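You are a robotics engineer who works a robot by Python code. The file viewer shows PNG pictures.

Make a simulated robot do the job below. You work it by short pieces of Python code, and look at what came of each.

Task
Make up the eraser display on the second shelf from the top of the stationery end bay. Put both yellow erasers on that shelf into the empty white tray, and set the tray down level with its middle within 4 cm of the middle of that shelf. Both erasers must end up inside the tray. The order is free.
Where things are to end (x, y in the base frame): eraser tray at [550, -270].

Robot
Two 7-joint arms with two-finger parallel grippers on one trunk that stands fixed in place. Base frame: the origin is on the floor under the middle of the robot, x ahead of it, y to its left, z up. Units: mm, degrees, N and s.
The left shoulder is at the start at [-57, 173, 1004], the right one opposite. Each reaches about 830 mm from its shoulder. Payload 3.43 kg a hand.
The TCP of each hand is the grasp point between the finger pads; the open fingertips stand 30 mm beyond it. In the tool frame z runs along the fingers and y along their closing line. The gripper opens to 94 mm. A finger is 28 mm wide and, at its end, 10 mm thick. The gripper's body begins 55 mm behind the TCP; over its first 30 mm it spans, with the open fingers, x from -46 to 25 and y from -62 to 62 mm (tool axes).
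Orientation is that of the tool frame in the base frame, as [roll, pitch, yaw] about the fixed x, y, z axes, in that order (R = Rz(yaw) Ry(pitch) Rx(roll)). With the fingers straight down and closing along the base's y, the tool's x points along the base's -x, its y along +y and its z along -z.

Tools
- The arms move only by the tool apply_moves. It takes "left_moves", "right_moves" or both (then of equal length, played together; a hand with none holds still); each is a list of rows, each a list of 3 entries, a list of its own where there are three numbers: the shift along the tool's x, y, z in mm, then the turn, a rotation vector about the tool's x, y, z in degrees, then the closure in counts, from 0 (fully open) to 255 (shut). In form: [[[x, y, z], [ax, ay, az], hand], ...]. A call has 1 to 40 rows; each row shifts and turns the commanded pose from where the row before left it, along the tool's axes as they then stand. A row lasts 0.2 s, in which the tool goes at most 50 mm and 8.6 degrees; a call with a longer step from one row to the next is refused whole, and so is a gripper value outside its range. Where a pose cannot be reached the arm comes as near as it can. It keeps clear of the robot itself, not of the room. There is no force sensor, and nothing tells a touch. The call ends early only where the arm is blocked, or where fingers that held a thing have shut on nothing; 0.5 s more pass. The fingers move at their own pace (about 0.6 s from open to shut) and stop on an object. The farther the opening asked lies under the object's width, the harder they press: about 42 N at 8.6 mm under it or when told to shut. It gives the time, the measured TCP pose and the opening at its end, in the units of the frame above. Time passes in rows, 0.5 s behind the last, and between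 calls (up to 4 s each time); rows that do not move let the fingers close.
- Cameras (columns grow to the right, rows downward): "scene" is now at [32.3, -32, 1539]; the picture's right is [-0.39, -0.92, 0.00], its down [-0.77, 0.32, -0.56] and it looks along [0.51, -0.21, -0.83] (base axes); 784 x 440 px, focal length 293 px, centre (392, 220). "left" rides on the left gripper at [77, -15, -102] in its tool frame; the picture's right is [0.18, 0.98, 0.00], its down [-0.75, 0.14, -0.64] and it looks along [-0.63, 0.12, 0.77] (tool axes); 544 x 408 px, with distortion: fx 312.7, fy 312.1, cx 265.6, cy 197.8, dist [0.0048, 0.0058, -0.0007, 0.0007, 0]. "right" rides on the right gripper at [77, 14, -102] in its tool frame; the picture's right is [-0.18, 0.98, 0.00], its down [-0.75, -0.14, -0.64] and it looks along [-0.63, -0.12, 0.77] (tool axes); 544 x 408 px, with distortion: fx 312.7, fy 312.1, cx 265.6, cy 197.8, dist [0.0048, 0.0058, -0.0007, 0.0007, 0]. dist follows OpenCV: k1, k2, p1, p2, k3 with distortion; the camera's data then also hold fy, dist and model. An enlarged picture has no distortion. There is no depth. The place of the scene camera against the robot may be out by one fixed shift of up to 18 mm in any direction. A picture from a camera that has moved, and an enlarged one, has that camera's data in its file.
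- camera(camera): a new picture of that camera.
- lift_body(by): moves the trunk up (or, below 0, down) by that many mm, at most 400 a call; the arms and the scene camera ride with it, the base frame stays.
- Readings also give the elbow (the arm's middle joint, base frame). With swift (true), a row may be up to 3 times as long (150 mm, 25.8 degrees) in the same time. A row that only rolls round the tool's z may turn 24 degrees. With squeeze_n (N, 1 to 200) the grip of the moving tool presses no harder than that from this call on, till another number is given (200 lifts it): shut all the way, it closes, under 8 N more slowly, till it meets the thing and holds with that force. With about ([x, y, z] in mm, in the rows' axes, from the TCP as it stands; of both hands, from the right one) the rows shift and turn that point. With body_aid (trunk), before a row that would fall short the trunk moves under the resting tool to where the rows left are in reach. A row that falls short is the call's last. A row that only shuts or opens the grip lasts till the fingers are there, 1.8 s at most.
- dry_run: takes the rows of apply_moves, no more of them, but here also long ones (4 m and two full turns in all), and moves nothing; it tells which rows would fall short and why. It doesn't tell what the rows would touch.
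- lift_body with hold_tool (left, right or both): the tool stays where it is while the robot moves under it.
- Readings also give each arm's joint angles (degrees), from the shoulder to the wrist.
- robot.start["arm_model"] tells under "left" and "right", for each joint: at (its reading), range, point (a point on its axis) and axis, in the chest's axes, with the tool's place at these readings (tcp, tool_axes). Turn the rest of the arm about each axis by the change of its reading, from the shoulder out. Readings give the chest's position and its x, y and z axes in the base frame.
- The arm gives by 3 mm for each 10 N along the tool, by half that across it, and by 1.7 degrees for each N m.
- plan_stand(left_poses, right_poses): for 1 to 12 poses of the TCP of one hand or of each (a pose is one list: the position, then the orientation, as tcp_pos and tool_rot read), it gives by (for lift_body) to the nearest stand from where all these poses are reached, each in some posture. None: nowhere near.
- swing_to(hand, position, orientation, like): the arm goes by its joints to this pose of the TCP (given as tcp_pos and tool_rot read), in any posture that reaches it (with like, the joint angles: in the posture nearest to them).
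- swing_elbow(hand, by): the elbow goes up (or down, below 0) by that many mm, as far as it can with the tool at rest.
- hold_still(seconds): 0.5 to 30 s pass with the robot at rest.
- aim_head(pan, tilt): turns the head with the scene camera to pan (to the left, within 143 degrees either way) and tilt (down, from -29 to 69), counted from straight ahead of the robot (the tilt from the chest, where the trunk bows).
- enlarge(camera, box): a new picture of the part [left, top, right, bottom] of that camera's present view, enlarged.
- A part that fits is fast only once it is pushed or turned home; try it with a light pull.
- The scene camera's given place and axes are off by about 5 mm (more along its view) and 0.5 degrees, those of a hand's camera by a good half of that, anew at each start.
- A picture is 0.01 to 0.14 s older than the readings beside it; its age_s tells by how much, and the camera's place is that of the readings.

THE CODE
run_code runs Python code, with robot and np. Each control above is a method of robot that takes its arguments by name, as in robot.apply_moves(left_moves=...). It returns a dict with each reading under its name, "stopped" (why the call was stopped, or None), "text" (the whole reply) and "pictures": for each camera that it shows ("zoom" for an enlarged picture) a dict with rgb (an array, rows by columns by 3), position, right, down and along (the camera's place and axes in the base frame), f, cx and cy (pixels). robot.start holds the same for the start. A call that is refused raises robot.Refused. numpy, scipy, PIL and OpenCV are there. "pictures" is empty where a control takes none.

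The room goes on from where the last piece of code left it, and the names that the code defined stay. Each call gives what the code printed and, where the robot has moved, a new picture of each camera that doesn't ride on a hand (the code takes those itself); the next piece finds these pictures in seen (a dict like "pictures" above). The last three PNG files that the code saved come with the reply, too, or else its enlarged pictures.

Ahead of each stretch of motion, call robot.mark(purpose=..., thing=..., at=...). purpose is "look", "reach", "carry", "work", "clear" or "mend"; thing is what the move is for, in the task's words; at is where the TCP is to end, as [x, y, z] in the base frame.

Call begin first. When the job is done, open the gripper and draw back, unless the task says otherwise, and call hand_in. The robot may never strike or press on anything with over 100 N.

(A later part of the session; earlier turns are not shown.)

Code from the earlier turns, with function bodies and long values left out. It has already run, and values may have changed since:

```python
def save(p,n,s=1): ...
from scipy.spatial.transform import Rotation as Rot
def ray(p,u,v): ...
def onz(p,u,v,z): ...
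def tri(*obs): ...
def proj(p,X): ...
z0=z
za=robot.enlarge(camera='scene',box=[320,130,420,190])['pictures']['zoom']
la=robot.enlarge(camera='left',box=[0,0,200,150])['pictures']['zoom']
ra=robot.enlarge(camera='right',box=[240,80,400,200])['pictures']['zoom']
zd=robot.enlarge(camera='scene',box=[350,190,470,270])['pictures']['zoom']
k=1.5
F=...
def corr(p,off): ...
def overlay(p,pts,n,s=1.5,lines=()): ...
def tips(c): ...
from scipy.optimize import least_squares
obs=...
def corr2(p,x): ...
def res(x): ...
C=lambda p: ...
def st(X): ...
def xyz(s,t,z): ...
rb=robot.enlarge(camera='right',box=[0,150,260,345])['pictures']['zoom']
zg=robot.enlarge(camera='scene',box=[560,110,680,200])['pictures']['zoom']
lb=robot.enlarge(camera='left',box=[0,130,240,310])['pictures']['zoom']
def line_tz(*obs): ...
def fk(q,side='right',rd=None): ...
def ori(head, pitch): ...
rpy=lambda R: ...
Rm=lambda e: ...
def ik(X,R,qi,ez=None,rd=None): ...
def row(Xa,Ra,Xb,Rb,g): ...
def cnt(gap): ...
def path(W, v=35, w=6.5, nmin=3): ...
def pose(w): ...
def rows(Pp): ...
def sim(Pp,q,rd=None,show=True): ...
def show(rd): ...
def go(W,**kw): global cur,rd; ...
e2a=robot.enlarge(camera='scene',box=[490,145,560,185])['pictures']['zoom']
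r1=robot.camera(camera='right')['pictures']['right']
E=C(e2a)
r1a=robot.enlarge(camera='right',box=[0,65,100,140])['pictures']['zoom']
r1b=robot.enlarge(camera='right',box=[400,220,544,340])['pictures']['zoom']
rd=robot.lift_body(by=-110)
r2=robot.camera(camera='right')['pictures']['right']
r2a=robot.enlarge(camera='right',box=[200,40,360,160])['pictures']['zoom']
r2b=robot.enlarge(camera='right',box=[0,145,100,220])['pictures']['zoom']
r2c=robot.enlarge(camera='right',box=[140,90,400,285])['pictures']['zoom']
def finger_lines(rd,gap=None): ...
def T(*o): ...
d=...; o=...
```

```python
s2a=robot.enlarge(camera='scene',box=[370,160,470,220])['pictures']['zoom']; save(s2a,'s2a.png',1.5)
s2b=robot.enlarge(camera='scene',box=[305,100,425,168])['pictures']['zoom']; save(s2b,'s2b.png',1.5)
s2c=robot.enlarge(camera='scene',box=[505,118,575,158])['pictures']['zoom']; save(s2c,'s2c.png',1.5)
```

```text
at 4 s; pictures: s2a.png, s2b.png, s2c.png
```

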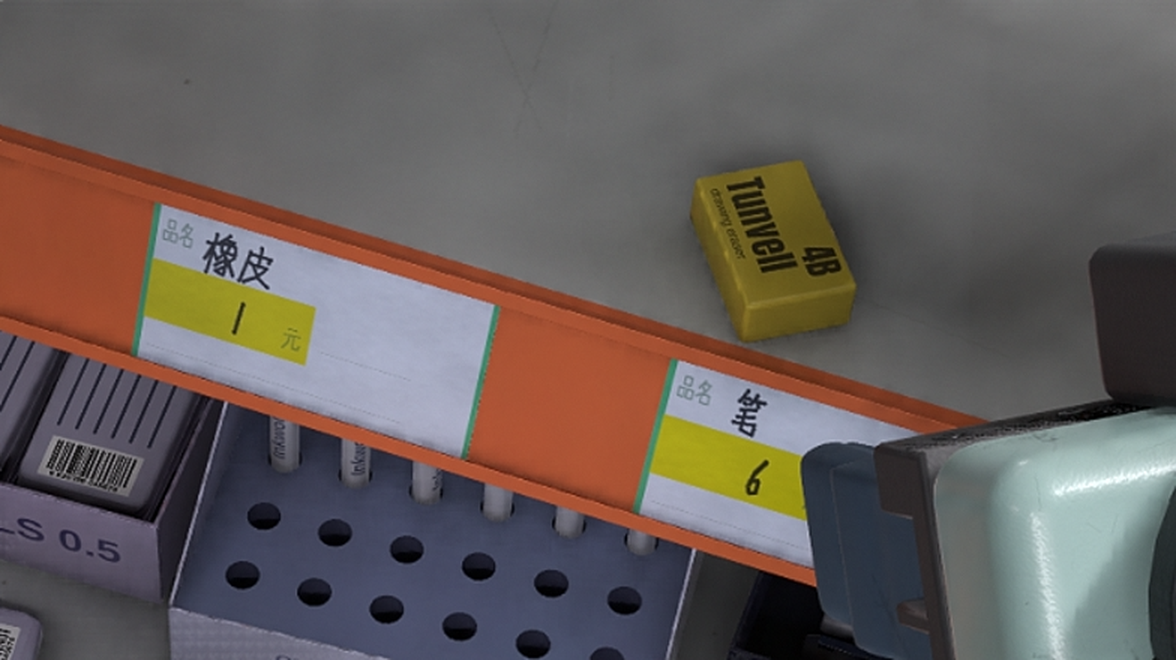

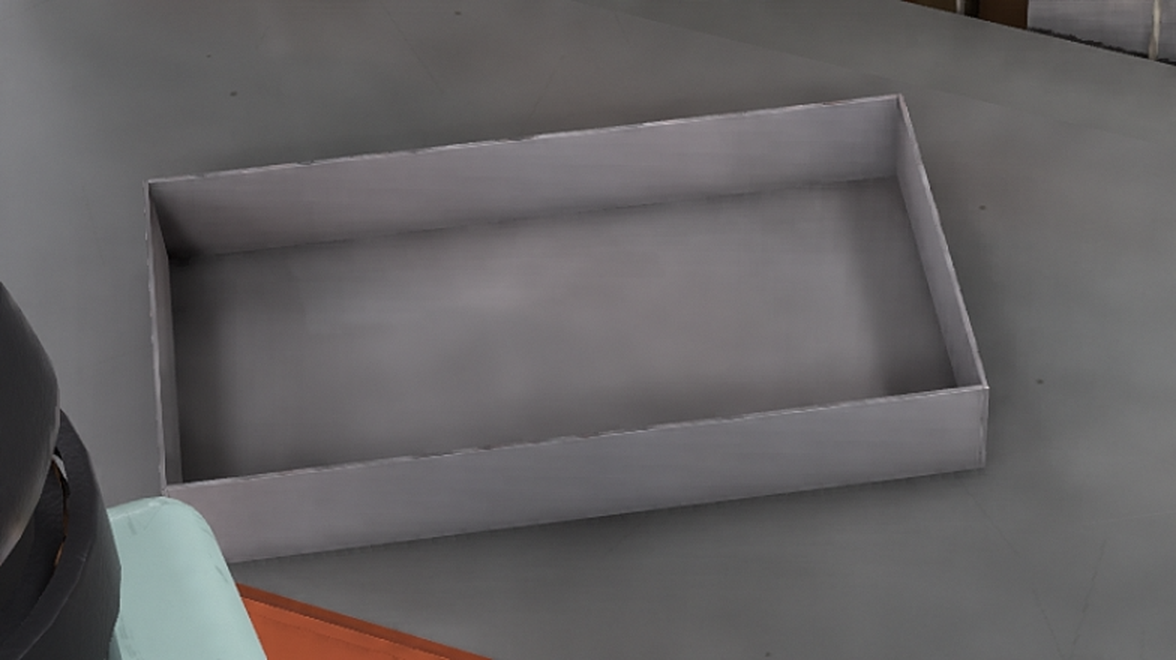

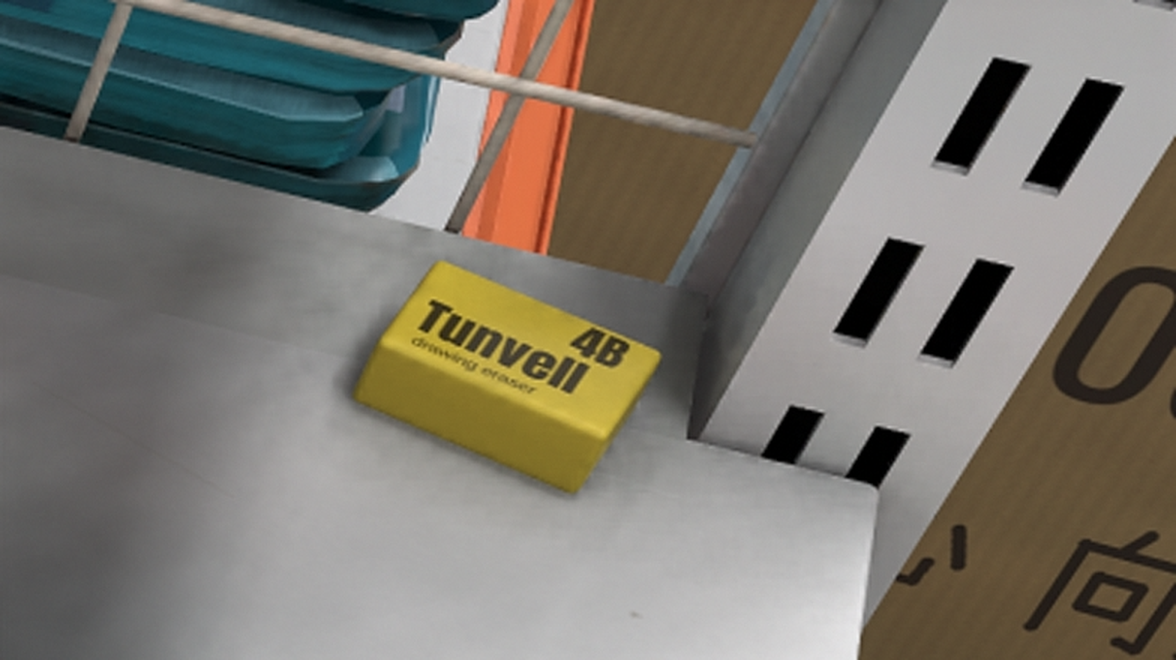

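```python
O=[]  # name, cam, view, picture, u, v, sigma px
def add(n,cam,view,p_,u,v,sc,sig=1.5): O.append((n,cam,view,p_,u/sc,v/sc,sig/sc))
for n,(a,b,c) in F.items():
    sg=3 if n in('pen_end','er_T_corner') else 1.5
    add(n,'l','l0',la,*a,k,sg);add(n,'r','r0',ra,*b,k,sg);add(n,'s','s0',zd,*c,k,sg)
for n,uv in dict(lab6_top_left=(671,405),lab6_bot_left=(708,76),lab1_top_right=(909,435),lab1_bot_right=(953,129),y6_topright=(384,244),y6_botright=(395,110),er_T_corner=(594,627),e1_fr=(427,655),e1_bl=(560,439),e1_br=(373,472)).items(): add(n,'r','r2',r2a,*uv,2,3)
for n,uv in dict(e1_fr=(256,464),e1_bl=(336,346),e1_br=(259,347)).items(): add(n,'r','r0',ra,*uv,k,2)
for n,uv in dict(e1_fr=(777,106),e1_bl=(738,228),e1_br=(808,215)).items(): add(n,'s','s0',zd,*uv,k,2)
for n,uv in dict(lab6_top_left=(671,359),lab6_bot_left=(633,512),lab1_top_right=(500,307),lab1_bot_right=(466,459),y1_topright=(316,307),y1_botright=(304,366),er_T_corner=(696,179),e1_fr=(802,160),e1_bl=(743,342),e1_br=(849,322)).items(): add(n,'s','s2',s2a,*uv,k,2)
for n,(a,b,c,d_) in dict(e2_bfr=((357,330),(352,220),(532,532),(577,494)),e2_bfl=((747,348),(724,296),(337,440),(354,398)),e2_tbl=((708,494),(686,464),(414,317),(440,259)),e2_tbr=((332,485),(326,402),(610,405),(663,352)),post=((209,373),(210,284),(645,479),(699,440)),
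    slot1=((100,456),(105,351),(726,454),(791,404)),slot2=((102,746),(106,616),(799,322),(890,237))).items():
    add(n,'r','r2',r2b,*a,2,3);add(n,'r','r1',r1a,*b,2,3);add(n,'s','s0',e2a,*c,k,2.5);add(n,'s','s2',s2c,*d_,k,2.5)
add('sh_br','r','r0',rb,396,131,2,2);add('sh_br','s','s0',e2a,798,522,k,3);add('sh_br','s','s2',s2c,879,486,k,3)
for n,uv in dict(t_fr=(641,298),t_br=(585,87),t_bl=(80,149),t_frb=(640,347)).items(): add(n,'s','s0',za,*uv,1,1.5)
for n,uv in dict(t_fr=(988,386),t_br=(902,95),t_bl=(146,181),t_frb=(985,467),t_fl=(163,487)).items(): add(n,'s','s2',s2b,*uv,k,2)
for n,uv in dict(t_fr=(209,253),t_frb=(252,205),t_fl=(862,446),t_flb=(875,393)).items(): add(n,'l','l0',lb,*uv,2,2)
for n,uv in dict(t_fr=(607,174),t_frb=(602,140),t_fl=(928,124),t_flb=(923,87),t_br=(602,240),t_bl=(852,205)).items(): add(n,'r','r1',r1,*uv,2,2)
for n,uv in dict(t_fl=(964,293),t_flb=(962,252)).items(): add(n,'r','r2',r2,*uv,2,2)
X2=np.array(rd['right_tcp_pos']);R2=Rm(rd['right_tool_rot'])
KN=[('s','s0',p_,X,uv,5.) for p_,X,uv,w in obs[-5:]]+[('r','r2',r2c,X2+R2@np.array([13.3,21.8,29.3]),np.array([712,123])/2,3.),('r','r2',r2c,X2+R2@np.array([13.3,-21.8,29.3]),np.array([309,192])/2,3.)]
def cc(p,x):
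    B=np.column_stack([p['right'],p['down'],p['along']]);q=dict(p)
    q['position']=np.array(p['position'],float)+B@x[:3]
    B2=B@Rot.from_rotvec(np.radians(x[3:])).as_matrix()
    q['right'],q['down'],q['along']=B2.T;return q
def bundle():
    names=sorted({o[0] for o in O});views=sorted({o[2] for o in O})
    X0_=np.array([tri(*[(o[3],o[4],o[5]) for o in O if o[0]==n])[0] for n in names])
    und=[]
    for n,cam,vw,p_,u,v,sg in O:
        o,d=ray(p_,u,v);und.append(proj(p_,o+100*d))
    def unpack(x):
        return dict(zip('lrs',x[:18].reshape(3,6))),dict(zip(views,x[18:18+6*len(views)].reshape(-1,6))),dict(zip(names,x[18+6*len(views):].reshape(-1,3)))
    def f(x):
        M,V,Pn=unpack(x);r=[];cache={}
        def cam_(cam,vw,p_):
            if id(p_) not in cache: cache[id(p_)]=cc(p_,M[cam]+V[vw])
            return cache[id(p_)]
        for (n,cam,vw,p_,u,v,sg),uv in zip(O,und): r+=list((proj(cam_(cam,vw,p_),Pn[n])-uv)/sg)
        for cam,vw,p_,X,uv,sg in KN: r+=list((proj(cc(p_,M[cam]),X)-uv)/sg)
        for c in'lr': r+=list(M[c]/[2,2,3,.25,.25,.25])
        r+=list(M['s']/[10,10,12,.4,.4,.4])
        for vw in views: r+=list(V[vw]/[.4,.4,.4,.06,.06,.06])
        zs=np.array([Pn[n][2] for n in('e1_bl','e1_br','e2_bfr','e2_bfl','post','sh_br','t_frb','t_flb')]);r+=list((zs-zs.mean())/.5)
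        return np.array(r)
    s=least_squares(f,np.r_[np.zeros(18+6*len(views)),X0_.ravel()],loss='soft_l1',max_nfev=40)
    print('rms',np.sqrt(np.mean(s.fun**2)));return unpack(s.x)
M,V,Pn=bundle()
for c in M:print(c,M[c].round(2).tolist())
for c in V:print(c,V[c].round(2).tolist())
for n in Pn:print(n,st(Pn[n]))
```

```text
rms 0.4740933833304159
l [-1.62, -0.37, -4.57, 0.01, -0.14, 0.01]
r [1.11, 0.11, -0.87, -0.1, -0.2, -0.11]
s [-9.42, -2.68, 1.45, -0.21, 0.1, 0.64]
l0 [-0.05, -0.01, -0.04, 0.0, -0.01, 0.0]
r0 [-0.2, 0.08, 0.04, -0.02, -0.04, -0.0]
r1 [0.08, -0.39, 0.05, 0.05, 0.02, 0.0]
r2 [0.14, 0.15, -0.2, -0.02, -0.0, -0.01]
s0 [-0.01, -0.0, -0.09, 0.0, -0.0, -0.01]
s2 [0.0, -0.07, 0.08, 0.0, 0.01, 0.0]
e1_bl [ 80.3 458.3 930.8]
e1_br [ 62.  471.  930.7]
e1_fr [ 81.5 498.8 941.9]
e2_bfl [-84.3 689.5 930.9]
e2_bfr [-117.7  680.4  930.9]
e2_tbl [-90.1 709.7 942.8]
e2_tbr [-123.4  701.1  942.7]
er_T_corner [ 99.9 486.2 941.8]
lab1_bot_right [129.  437.1 895.5]
lab1_top_right [128.8 452.2 927.3]
lab6_bot_left [ 92.2 436.3 895.9]
lab6_top_left [ 92.2 451.5 927.8]
pen_end [143.1 491.2 615.9]
post [-133.6  699.2  930.7]
sh_br [-158.9  698.5  930.8]
slot1 [-143.1  701.   939. ]
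slot2 [-143.   701.   969.7]
t_bl [412.7 555.2 957.4]
t_br [244.7 661.9 954.9]
t_fl [355.3 460.1 954.4]
t_flb [353.7 457.3 930.9]
t_fr [184.  562.7 956.1]
t_frb [183.7 562.2 930.9]
y1_botright [166.8 441.7 903.4]
y1_topright [166.6 447.3 915.8]
y6_botright [ 53.9 441.  904.4]
y6_topright [ 54.  446.4 916.5]
at 4 s; pictures: none, as the robot has not moved
```

```python
CS=lambda p:cc(p,M['s']);CR=lambda p:cc(p,M['r'])
print('top strip lower edge',line_tz((CR(rb),0,138/2),(CR(rb),385/2,290/2),(CR(rb),865/2,478/2),(CS(zg),250/k,405/k),(CS(zg),384/k,438/k),(CS(z0),200,33),(CS(z0),555,121)))
cur=np.array([11,372.7,1016.1,34.9,48,44])
robot.mark(purpose='reach',thing='first yellow eraser',at=xyz(75.2,470.4,964).tolist())
go([[55,441,988,35,48,44],[75.2,470.4,964,35,48,44]],v=28)
r3=robot.camera(camera='right')['pictures']['right']; save(r3,'r3.png',2)
s3=robot.enlarge(camera='scene',box=[380,130,520,220])['pictures']['zoom']; save(s3,'s3.png',1.5)
l3=robot.camera(camera='left')['pictures']['left']; save(l3,'l3.png',1.5)
```

```text
top strip lower edge (array([ 420. , 1228.6]), array([-0.1, -0. ,  0.4, -0.2, -0.3,  0.6, -0.3]))
stopped None clock 6.2 tcp [ 74.4 471.4 963.6] head 34.8 pitch 48.1 ytilt -0.1 gap 43.6 elbow [-197.6  149.3 1209.9] q [39.8, -12.0, 36.7, 112.5, -28.8, 24.4, 21.4] chest [-107.5, -0.8, 901.2] [0.9814, 0.0, -0.1921]
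at 6 s; pictures: scene, r3.png, s3.png, l3.png
```

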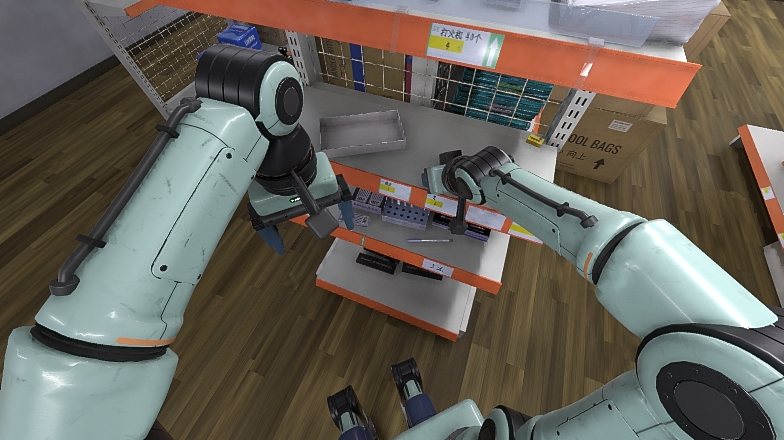

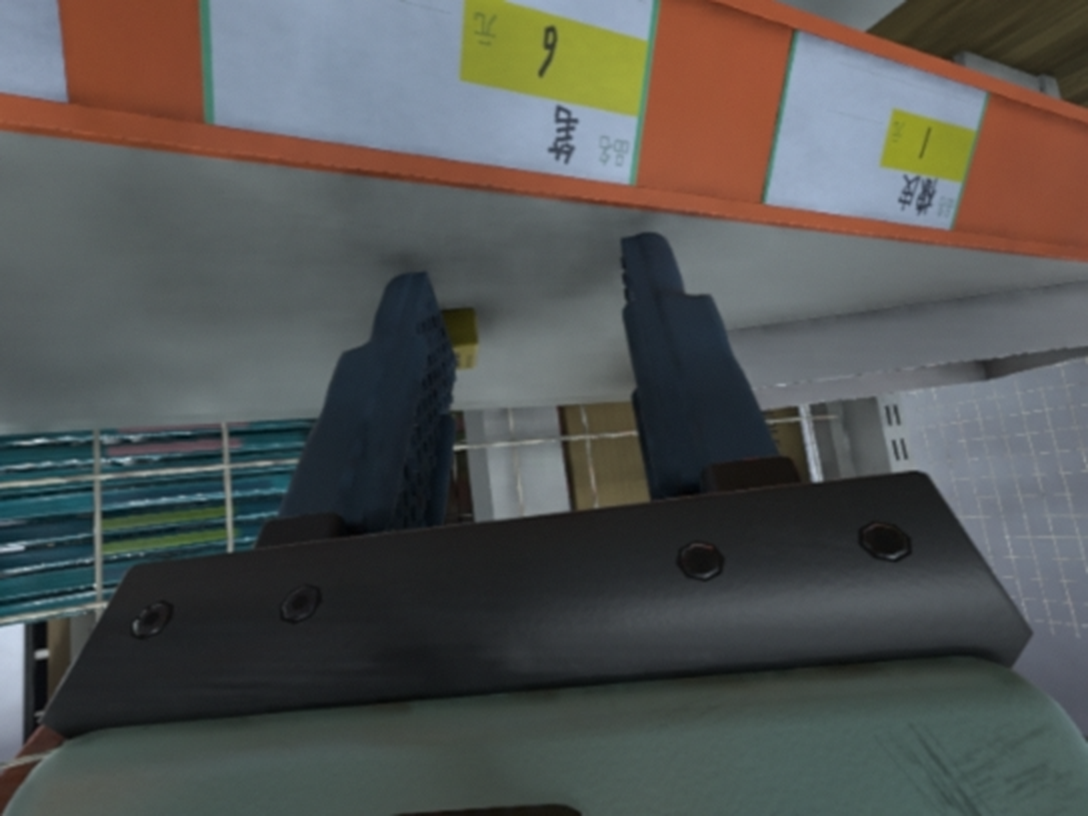

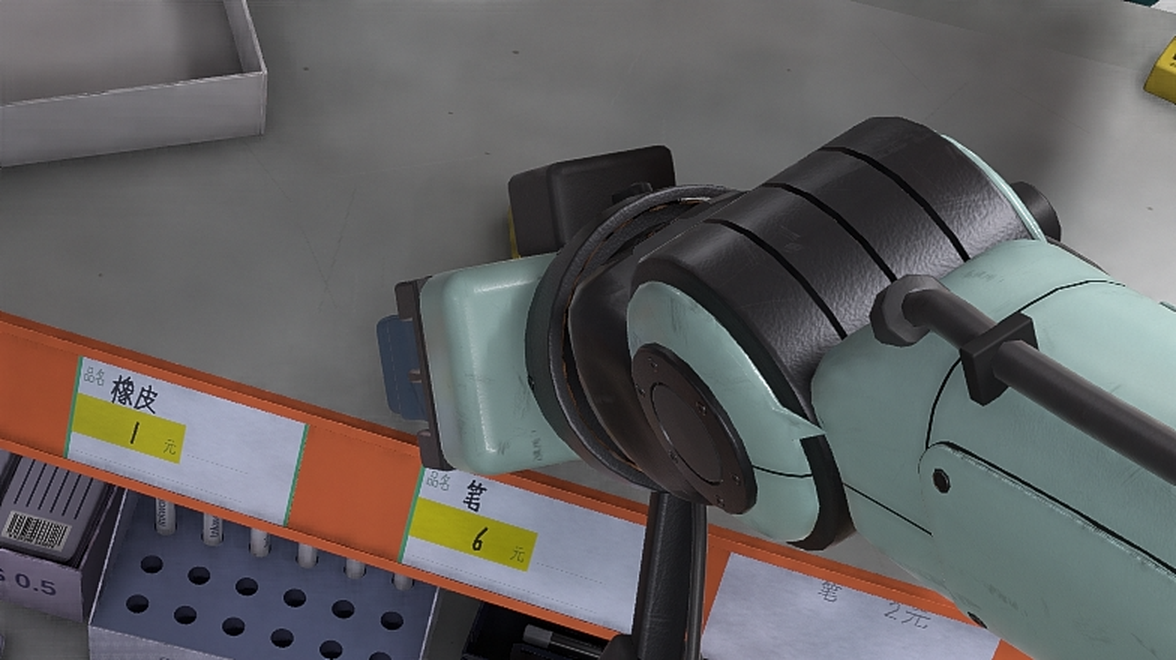

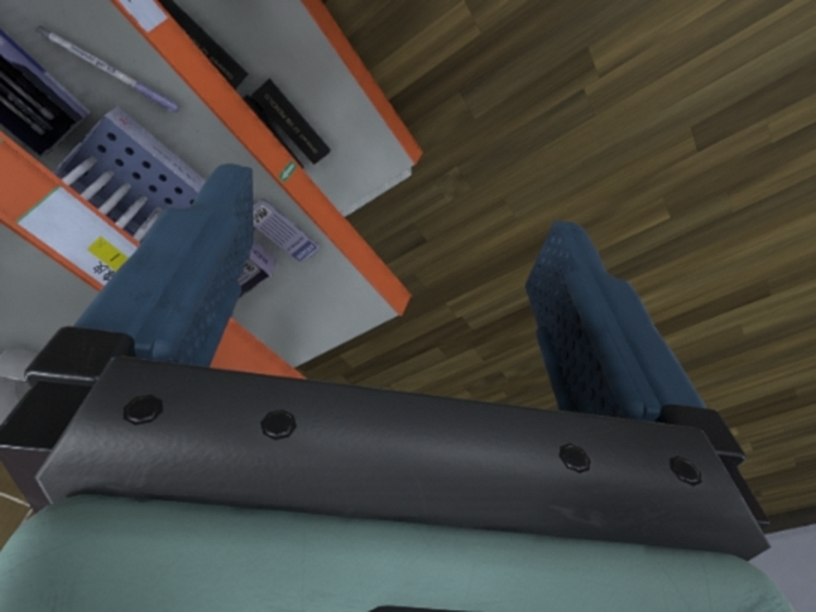

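```python
r3a=robot.enlarge(camera='right',box=[180,115,300,205])['pictures']['zoom']; save(r3a,'r3a.png',2)
s3a=robot.enlarge(camera='scene',box=[410,145,470,185])['pictures']['zoom']; save(s3a,'s3a.png',1.5)
overlay(CR(r3),[Pn[n] for n in('e1_bl','e1_br','e1_fr','er_T_corner','lab6_top_left','lab1_top_right','y6_topright','y1_topright','y1_botright')],'r3o.png',2,finger_lines(rd))
Pp=path([[11,372.7,1016.1,34.9,48,44],[55,441,988,35,48,44],[75.2,470.4,964,35,48,44]],v=28);print(Pp);print([[np.round(a,1).tolist() for a in r_] for r_ in rows(Pp)])
print(rd['text'])
```

```text
[[  11.   372.7 1016.1   34.9   48.    44. ]
 [  15.6  380.1 1014.4   34.9   48.    44. ]
 [  24.7  394.5 1010.1   34.9   48.    44. ]
 [  37.9  415.1 1001.7   35.    48.    44. ]
 [  50.8  434.7  991.6   35.    48.    44. ]
 [  63.2  453.2  979.5   35.    48.    44. ]
 [  71.3  464.8  969.4   35.    48.    44. ]
 [  75.2  470.4  964.    35.    48.    44. ]]
[[[-5.4, -0.4, 7.1], [-0.0, -0.0, -0.0], 136], [[-9.8, -0.8, 14.6], [-0.0, 0.0, -0.0], 136], [[-12.6, -1.0, 22.7], [-0.0, -0.0, -0.0], 136], [[-10.6, -0.7, 23.2], [-0.0, 0.0, -0.0], 136], [[-8.5, -0.4, 23.9], [-0.0, 0.0, -0.0], 136], [[-3.7, -0.1, 17.0], [0.0, 0.0, 0.0], 136], [[-1.5, 0.0, 8.6], [0.0, 0.0, 0.0], 136]]
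clock: 6.2
left_tcp_pos: [295.9, -6.0, 1076.1]
left_tool_rot: [-180.0, 0.1, -179.9]
left_finger_gap: 93.8
left_joint angles: [-46.6, 20.6, 1.8, 62.2, -23.0, 103.6, 42.2]
left_elbow: [77.3, 172.5, 1179.6]
right_tcp_pos: [385.9, -280.7, 963.6]
right_tool_rot: [-179.9, 41.9, 169.9]
right_finger_gap: 43.6
right_joint angles: [39.8, -12.0, 36.7, 112.5, -28.8, 24.4, 21.4]
right_elbow: [-34.1, -245.3, 1209.9]
right joints allow a turn about the tool's z of: [230.0, -210.0]
trunk travel left (down, up): [-171.0, 164.0]
chest position: [-107.5, -0.8, 901.2]
chest axes: [[0.9814, 0.0, -0.1921], [0.0, 1.0, 0.0], [0.1921, 0.0, 0.9814]]
head pan, tilt: [-22.8, 56.2]
at 6 s; pictures: r3a.png, s3a.png, r3o.png
```

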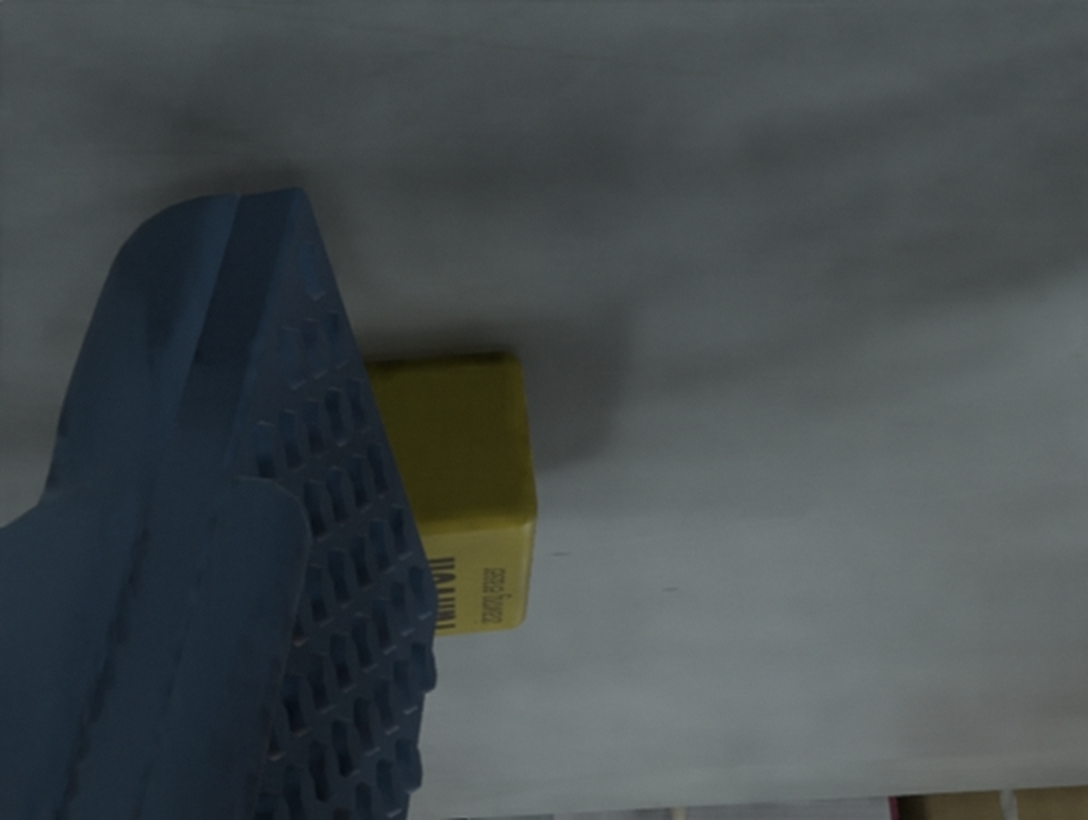

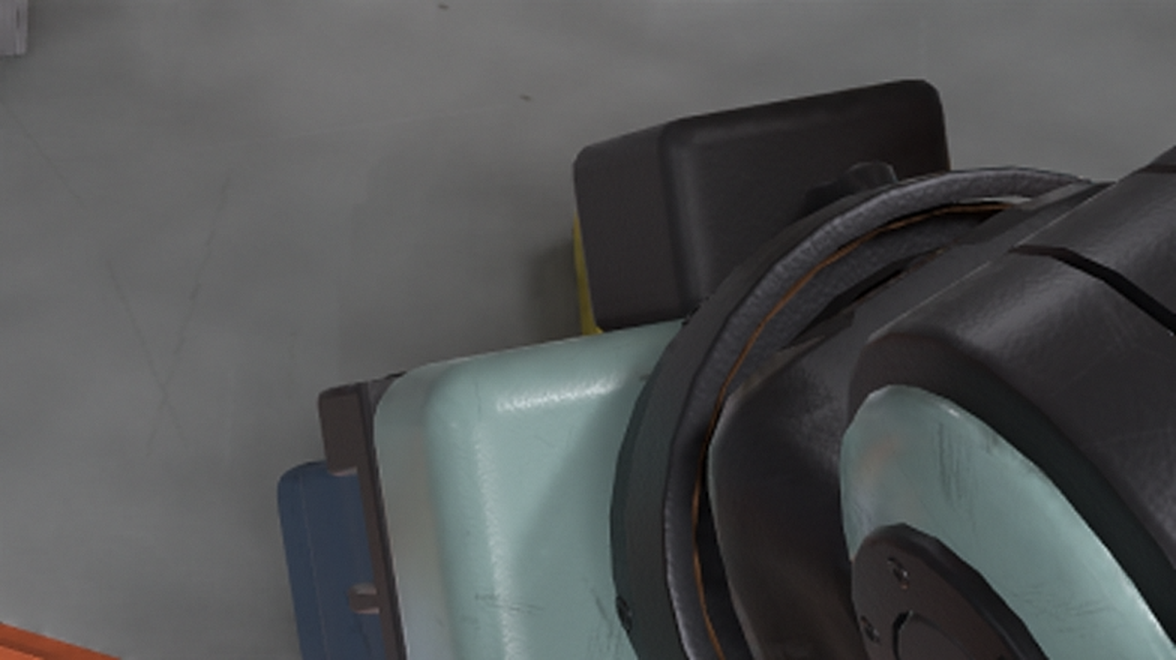

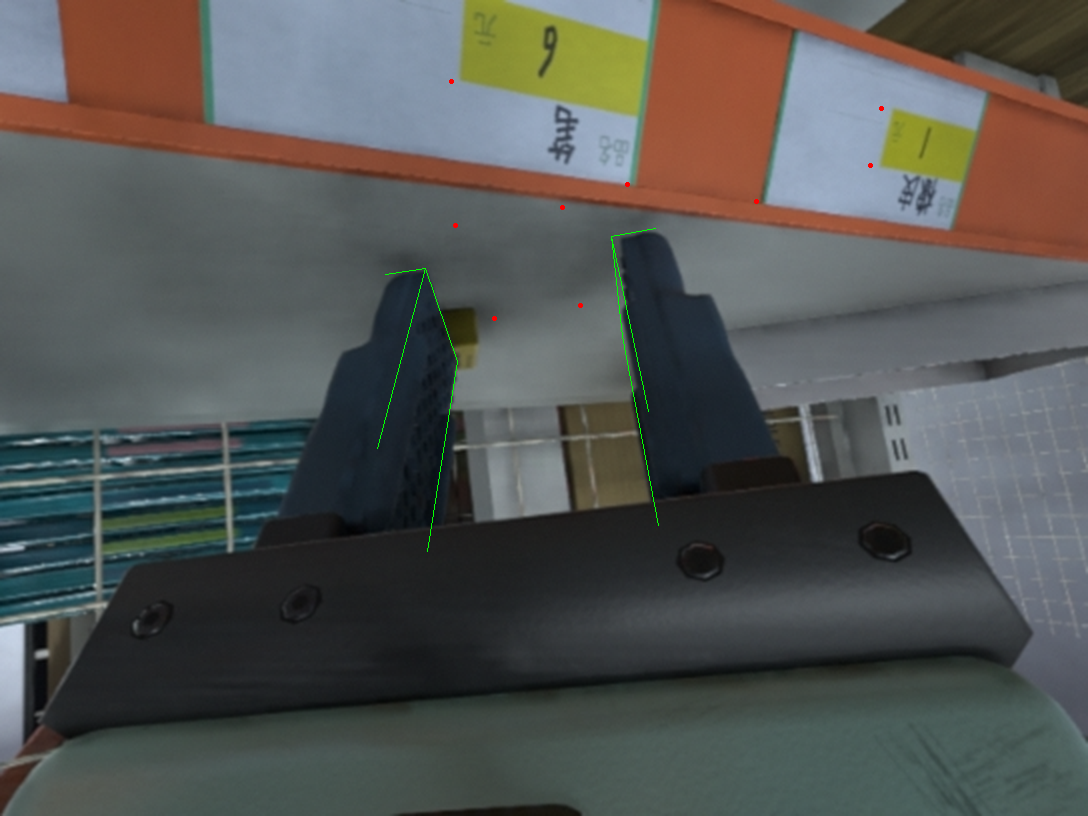

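```python
for n,uv in dict(lab6_top_left=(636,185),lab1_top_right=(762,204),y6_topright=(460,80),y1_topright=(881,166),y1_botright=(893,108),lab1_bot_right=(793,29)).items(): add(n,'r','r3',r3,*uv,2,2)
M,V,Pn=bundle()
for c in M:print(c,M[c].round(2).tolist())
for c in V:print(c,V[c].round(2).tolist())
for n in('e1_bl','e2_bfr','post','t_fr'):print(n,st(Pn[n]))
c3=cc(r3a,M['r']+V['r3'])
print([st(onz(c3,u/2,v/2,zz)) for u,v,zz in[(520,351,930.8),(368,362,930.8),(537,512,942),(420,522,942),(526,628,942),(437,636,942)]])
print([st(onz(CS(s3a),u/k,v/k,zz)) for u,v,zz in[(572,232,930.8),(583,334,930.8)]])
```

```text
rms 0.4849988088348649
l [-1.59, -0.49, -4.66, 0.03, -0.08, -0.02]
r [0.77, 0.09, -0.74, -0.1, -0.08, -0.12]
s [-8.56, -2.77, 1.76, -0.24, -0.0, 0.57]
l0 [-0.05, -0.02, -0.05, 0.0, -0.0, -0.0]
r0 [-0.17, 0.05, 0.02, -0.02, -0.02, -0.01]
r1 [0.17, -0.47, 0.04, 0.06, 0.04, 0.01]
r2 [0.59, 0.27, -0.36, -0.03, -0.0, 0.0]
r3 [-0.5, -0.03, 0.13, -0.0, -0.02, -0.01]
s0 [0.0, 0.0, -0.04, -0.0, -0.01, -0.01]
s2 [-0.04, -0.07, 0.05, 0.01, 0.0, 0.0]
e1_bl [ 80.7 457.6 931.2]
e2_bfr [-116.5  679.5  931.4]
post [-132.3  698.2  931.2]
t_fr [184.3 561.7 956.5]
[array([ 86.3, 523.2, 930.8]), array([ 76.9, 526.3, 930.8]), array([ 85.7, 522. , 942. ]), array([ 78.6, 524.4, 942. ]), array([ 98.7, 556.5, 942. ]), array([ 92.2, 558.7, 942. ])]
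[array([ 98.3, 555.3, 930.8]), array([ 91.1, 536.7, 930.8])]
at 6 s; pictures: none, as the robot has not moved
```

```python
robot.mark(purpose='mend',thing='first yellow eraser',at=xyz(78.5,533.2,964.3).tolist())
go([[73,500,984,26,48,54],[76,526,981,20,48,54],[78.5,533.2,964.3,20,48,54]],v=18,w=5)
r4=robot.camera(camera='right')['pictures']['right']; save(r4,'r4.png',2)
```

```text
stopped None clock 8.1 tcp [ 78.7 532.4 964.8] head 20.1 pitch 47.8 ytilt -0.1 gap 53.8 elbow [-189.4  214.3 1187.4] q [49.7, 0.7, 52.8, 100.0, -57.2, 38.2, 53.6] chest [-107.5, -0.8, 901.2] [0.9814, 0.0, -0.192]
at 8 s; pictures: scene, r4.png
```

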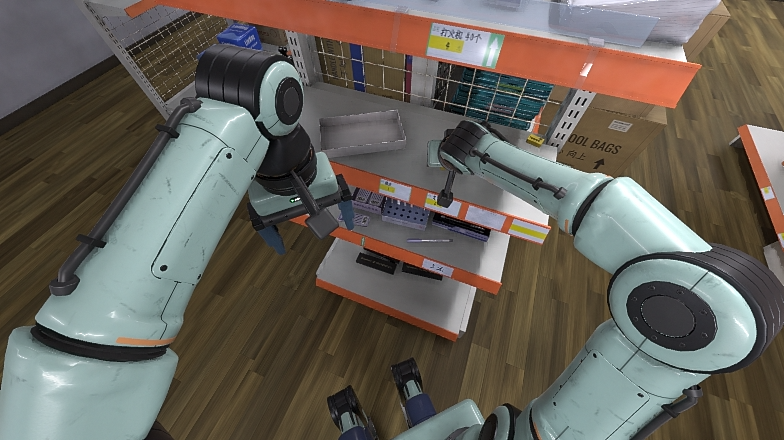

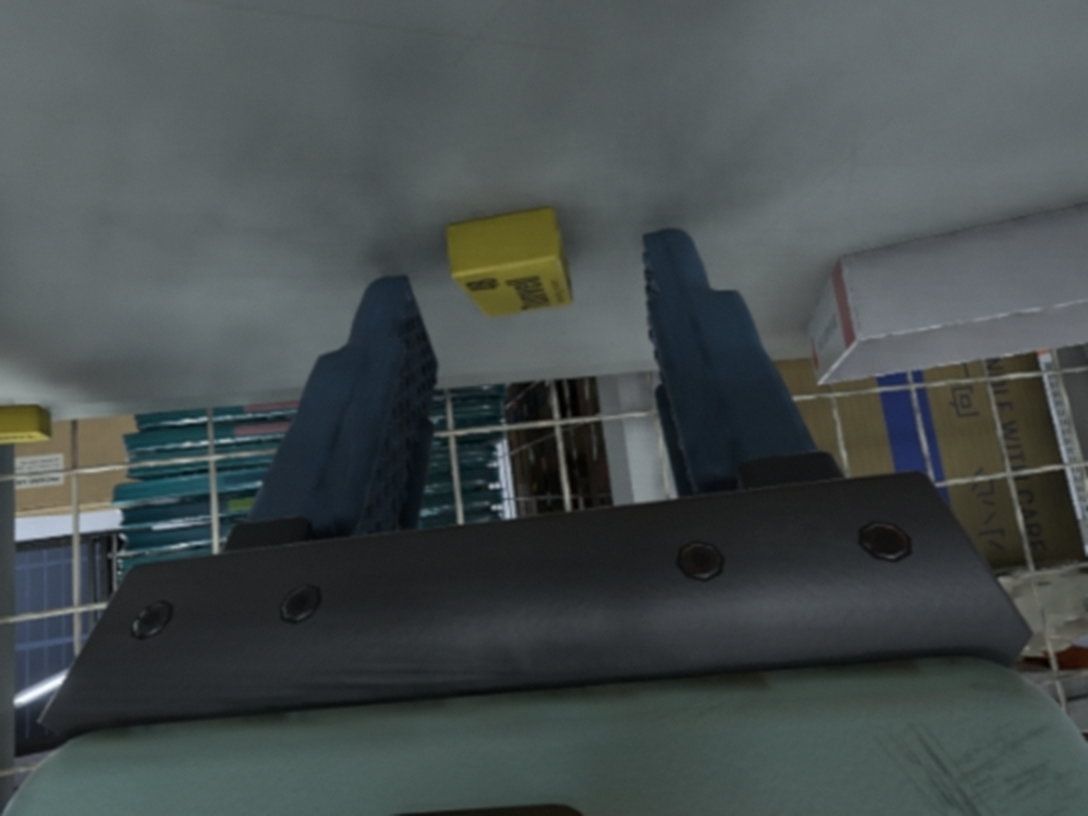

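```python
c=CR(r4);print([st(onz(c,u/2,v/2,zz)) for u,v,zz in[(447,226,931.2),(553,206,931.2),(574,303,942.5),(487,318,942.5)]])
X=np.array(rd['right_tcp_pos']);R=Rm(rd['right_tool_rot']);print('corner',st(X+R@[14,0,30]))
def grip(gap,**kw):
    global rd
    rd=robot.apply_moves(right_moves=[[[0,0,0],[0,0,0],int(round(cnt(gap)))]],**kw);cur[5]=gap;show(rd)
robot.mark(purpose='reach',thing='first yellow eraser',at=xyz(*cur[:3]).tolist())
grip(0,squeeze_n=25)
r5=robot.camera(camera='right')['pictures']['right']; save(r5,'r5.png',2)
Pp=path([cur,[90,534,998,21,48,0],[150,538,1010,25,47,0],[250,561,1006,31.5,47,0],[268,565,990,31.5,48,0],[268.5,566,967,31.5,48,0]],v=28)
sim(Pp,np.array(rd['right_joint angles']),rd);print(robot.dry_run(right_moves=rows(Pp))['text'])
```

```text
[array([ 65. , 530.8, 931.2]), array([ 85.7, 522.6, 931.2]), array([ 97.3, 552.7, 942.5]), array([ 76.5, 561.6, 942.5])]
corner [ 82.  541.6 933.2]
stopped None clock 9.8 tcp [ 78.2 532.5 964.8] head 20.0 pitch 47.8 ytilt -0.1 gap 21.8 elbow [-189.4  214.3 1187.4] q [49.7, 0.6, 52.7, 100.1, -57.2, 38.1, 53.6] chest [-107.5, -0.8, 901.2] [0.9814, 0.0, -0.1921]
[ 80.  533.3 975.4  20.2  48.    0. ] q [ 49.   0.  53.  98. -55.  40.  51.] e0.0 el [-189.  212. 1186.] wr [  33.  405. 1128.] body tmax 552 tip tmax 565 zmax 1080
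[ 86.3 533.7 993.6  20.7  48.    0. ] q [ 48.   1.  54.  95. -53.  43.  48.] e0.0 el [-189.  213. 1185.] wr [  38.  405. 1146.] body tmax 553 tip tmax 566 zmax 1099
[ 104.2  534.8 1003.9   22.    47.8    0. ] q [ 45.   4.  56.  91. -56.  47.  49.] e0.0 el [-187.  228. 1177.] wr [  53.  407. 1156.] body tmax 555 tip tmax 567 zmax 1109
[ 134.4  536.7 1009.2   24.    47.1    0. ] q [ 38.  10.  56.  86. -63.  52.  51.] e0.0 el [-178.  253. 1162.] wr [  78.  409. 1159.] body tmax 559 tip tmax 569 zmax 1114
[ 162.8  539.7 1010.    25.9   47.     0. ] q [ 32.  16.  55.  81. -67.  56.  51.] e0.0 el [-163.  274. 1146.] wr [ 102.  414. 1160.] body tmax 563 tip tmax 572 zmax 1114
[ 190.8  545.5 1009.5   28.2   47.     0. ] q [ 26.  21.  55.  75. -71.  59.  48.] e0.0 el [-143.  291. 1129.] wr [ 125.  422. 1159.] body tmax 571 tip tmax 577 zmax 1114
[ 218.4  552.8 1008.4   30.3   47.     0. ] q [ 20.  27.  54.  67. -73.  62.  45.] e0.0 el [-118.  303. 1111.] wr [ 148.  432. 1158.] body tmax 581 tip tmax 584 zmax 1113
[ 243.7  559.5 1006.6   31.4   47.     0. ] q [ 15.  32.  52.  60. -75.  64.  42.] e0.0 el [ -91.  310. 1093.] wr [ 171.  440. 1157.] body tmax 589 tip tmax 591 zmax 1111
[266.9 564.6 993.7  31.5  47.9   0. ] q [ 10.  37.  51.  52. -78.  66.  40.] e0.0 el [ -63.  312. 1075.] wr [ 195.  447. 1146.] body tmax 595 tip tmax 596 zmax 1099
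[268.4 565.8 977.1  31.5  48.    0. ] q [ 11.  38.  50.  55. -78.  64.  42.] e0.0 el [ -65.  316. 1072.] wr [ 197.  449. 1130.] body tmax 596 tip tmax 597 zmax 1082
[268.5 566.  967.   31.5  48.    0. ] q [ 12.  38.  50.  57. -78.  63.  43.] e0.0 el [ -68.  318. 1070.] wr [ 197.  449. 1119.] body tmax 596 tip tmax 597 zmax 1072
every row is in reach
at 10 s; pictures: scene, r5.png
```

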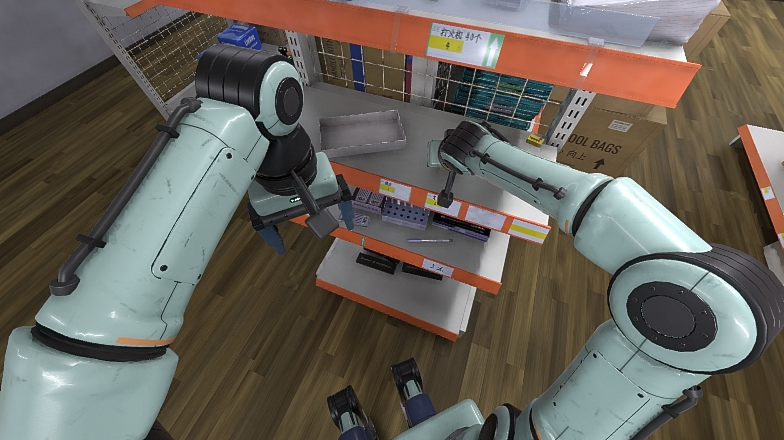

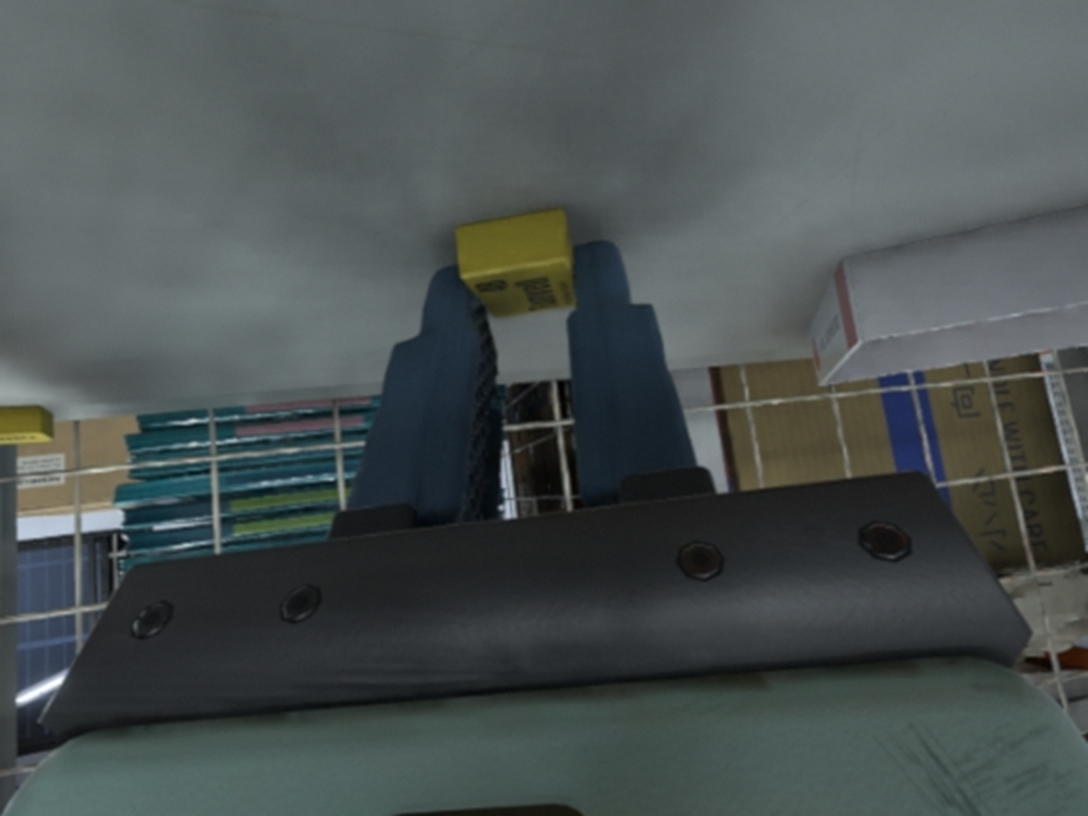

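```python
robot.mark(purpose='carry',thing='first yellow eraser',at=xyz(268.5,566,967).tolist())
go([[90,534,998,21,48,0],[150,538,1008,25,47,0],[250,561,1005,31.5,47,0],[268,565,990,31.5,48,0],[268.5,566,967,31.5,48,0]],v=26)
r6=robot.camera(camera='right')['pictures']['right']; save(r6,'r6.png',2)
s6=robot.enlarge(camera='scene',box=[300,80,450,170])['pictures']['zoom']; save(s6,'s6.png',1.5)
```

```text
stopped None clock 12.6 tcp [268.3 566.7 968. ] head 31.7 pitch 47.6 ytilt 0.1 gap 21.7 elbow [ -68.2  319.5 1068.4] q [12.4, 38.0, 51.4, 56.6, -79.4, 62.7, 43.2] chest [-108.4, 0.6, 901.1] [0.9814, 0.0, -0.1922]
at 13 s; pictures: scene, r6.png, s6.png
```

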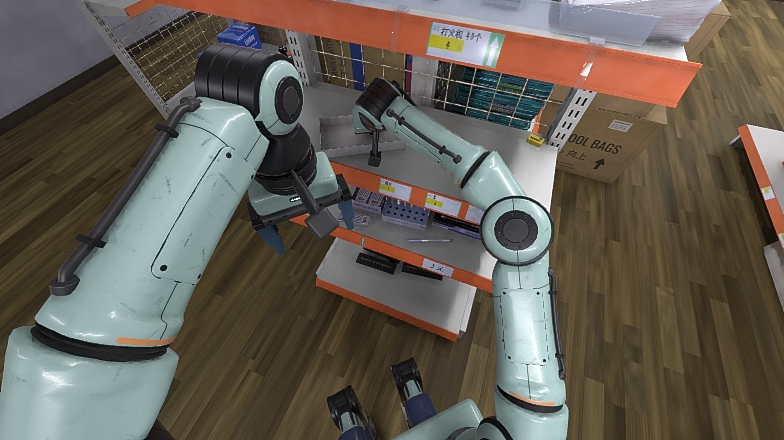

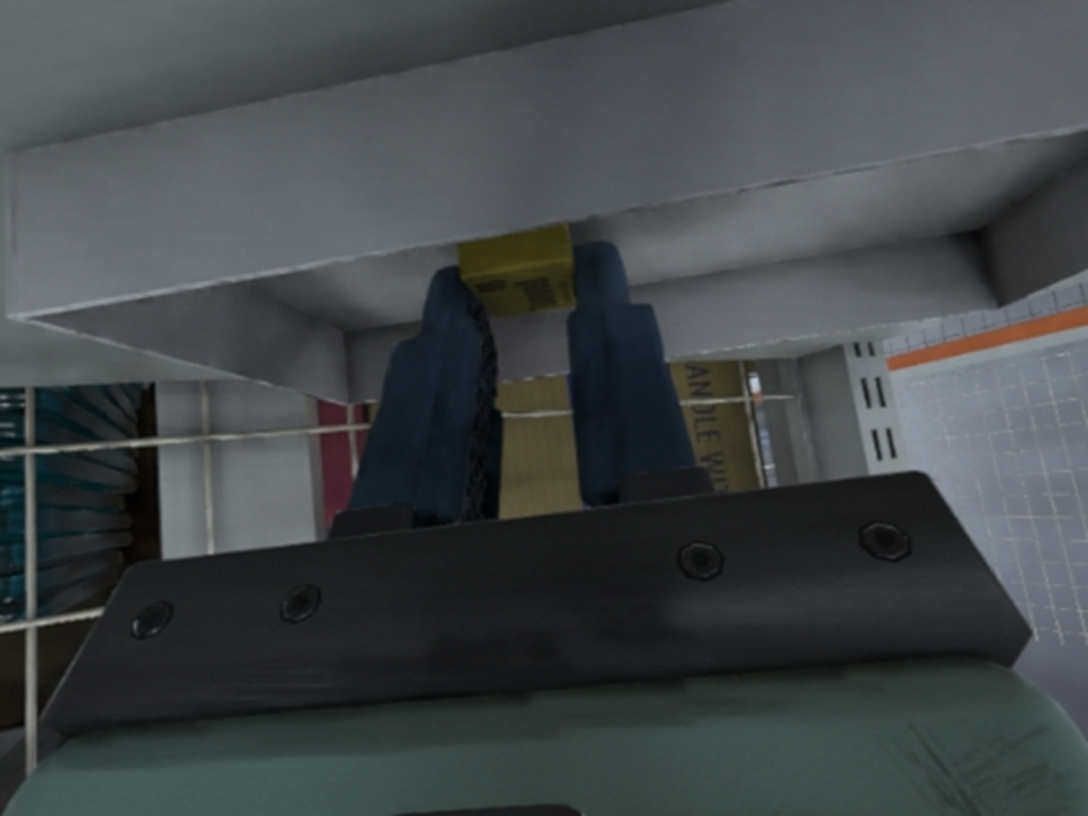

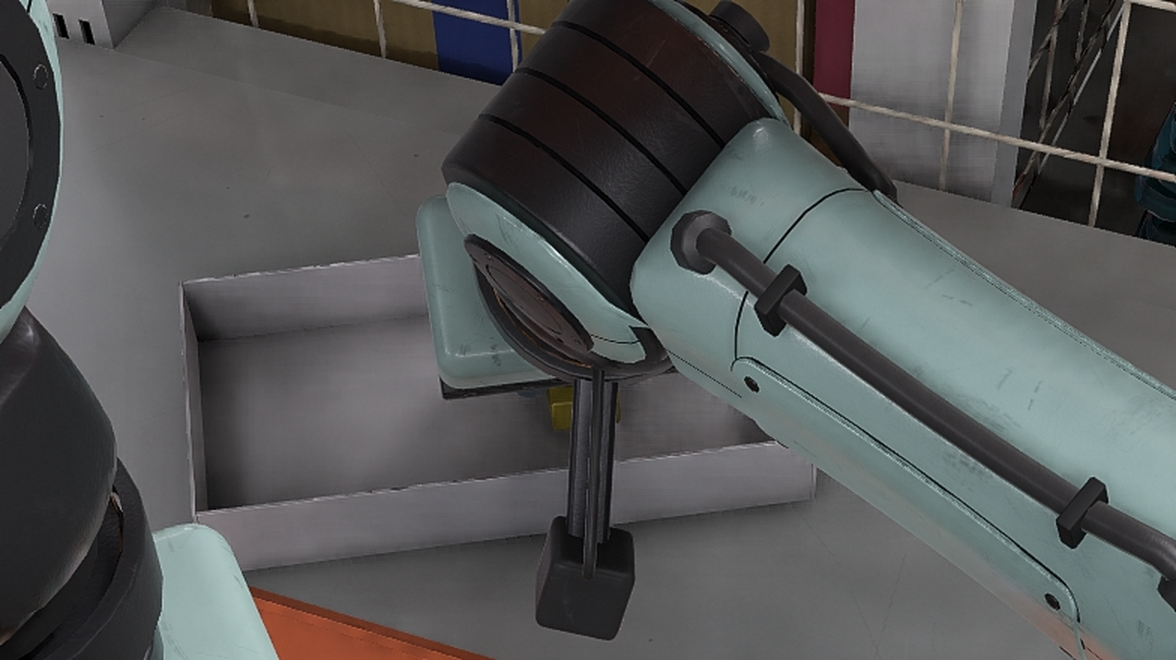

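```python
robot.mark(purpose='clear',thing='first yellow eraser',at=xyz(266,567.5,998).tolist())
grip(42)
robot.mark(purpose='reach',thing='white tray',at=xyz(209.8,602.5,968).tolist())
go([[265,568,996,31.5,48,42],[240,584,1005,31.5,48,42],[213,600.5,997,31.5,48,42],[209.8,602.5,968,31.5,48,42]],v=22)
r7=robot.camera(camera='right')['pictures']['right']; save(r7,'r7.png',2)
s7=robot.enlarge(camera='scene',box=[300,80,450,170])['pictures']['zoom']; save(s7,'s7.png',1.5)
```

```text
stopped None clock 13.5 tcp [269.4 565.8 966. ] head 31.7 pitch 48.0 ytilt 0.1 gap 41.9 elbow [ -66.8  318.7 1068.3] q [12.3, 38.1, 51.4, 56.4, -79.1, 62.9, 42.9] chest [-108.3, 0.6, 901.0] [0.9813, 0.0, -0.1923]
stopped None clock 15.7 tcp [208.  602.5 967.4] head 31.6 pitch 48.0 ytilt 0.1 gap 41.9 elbow [-117.7  327.7 1077. ] q [24.7, 33.6, 55.6, 61.6, -74.2, 58.6, 37.8] chest [-108.3, 0.6, 901.5] [0.9814, 0.0, -0.1922]
at 16 s; pictures: scene, r7.png, s7.png
```

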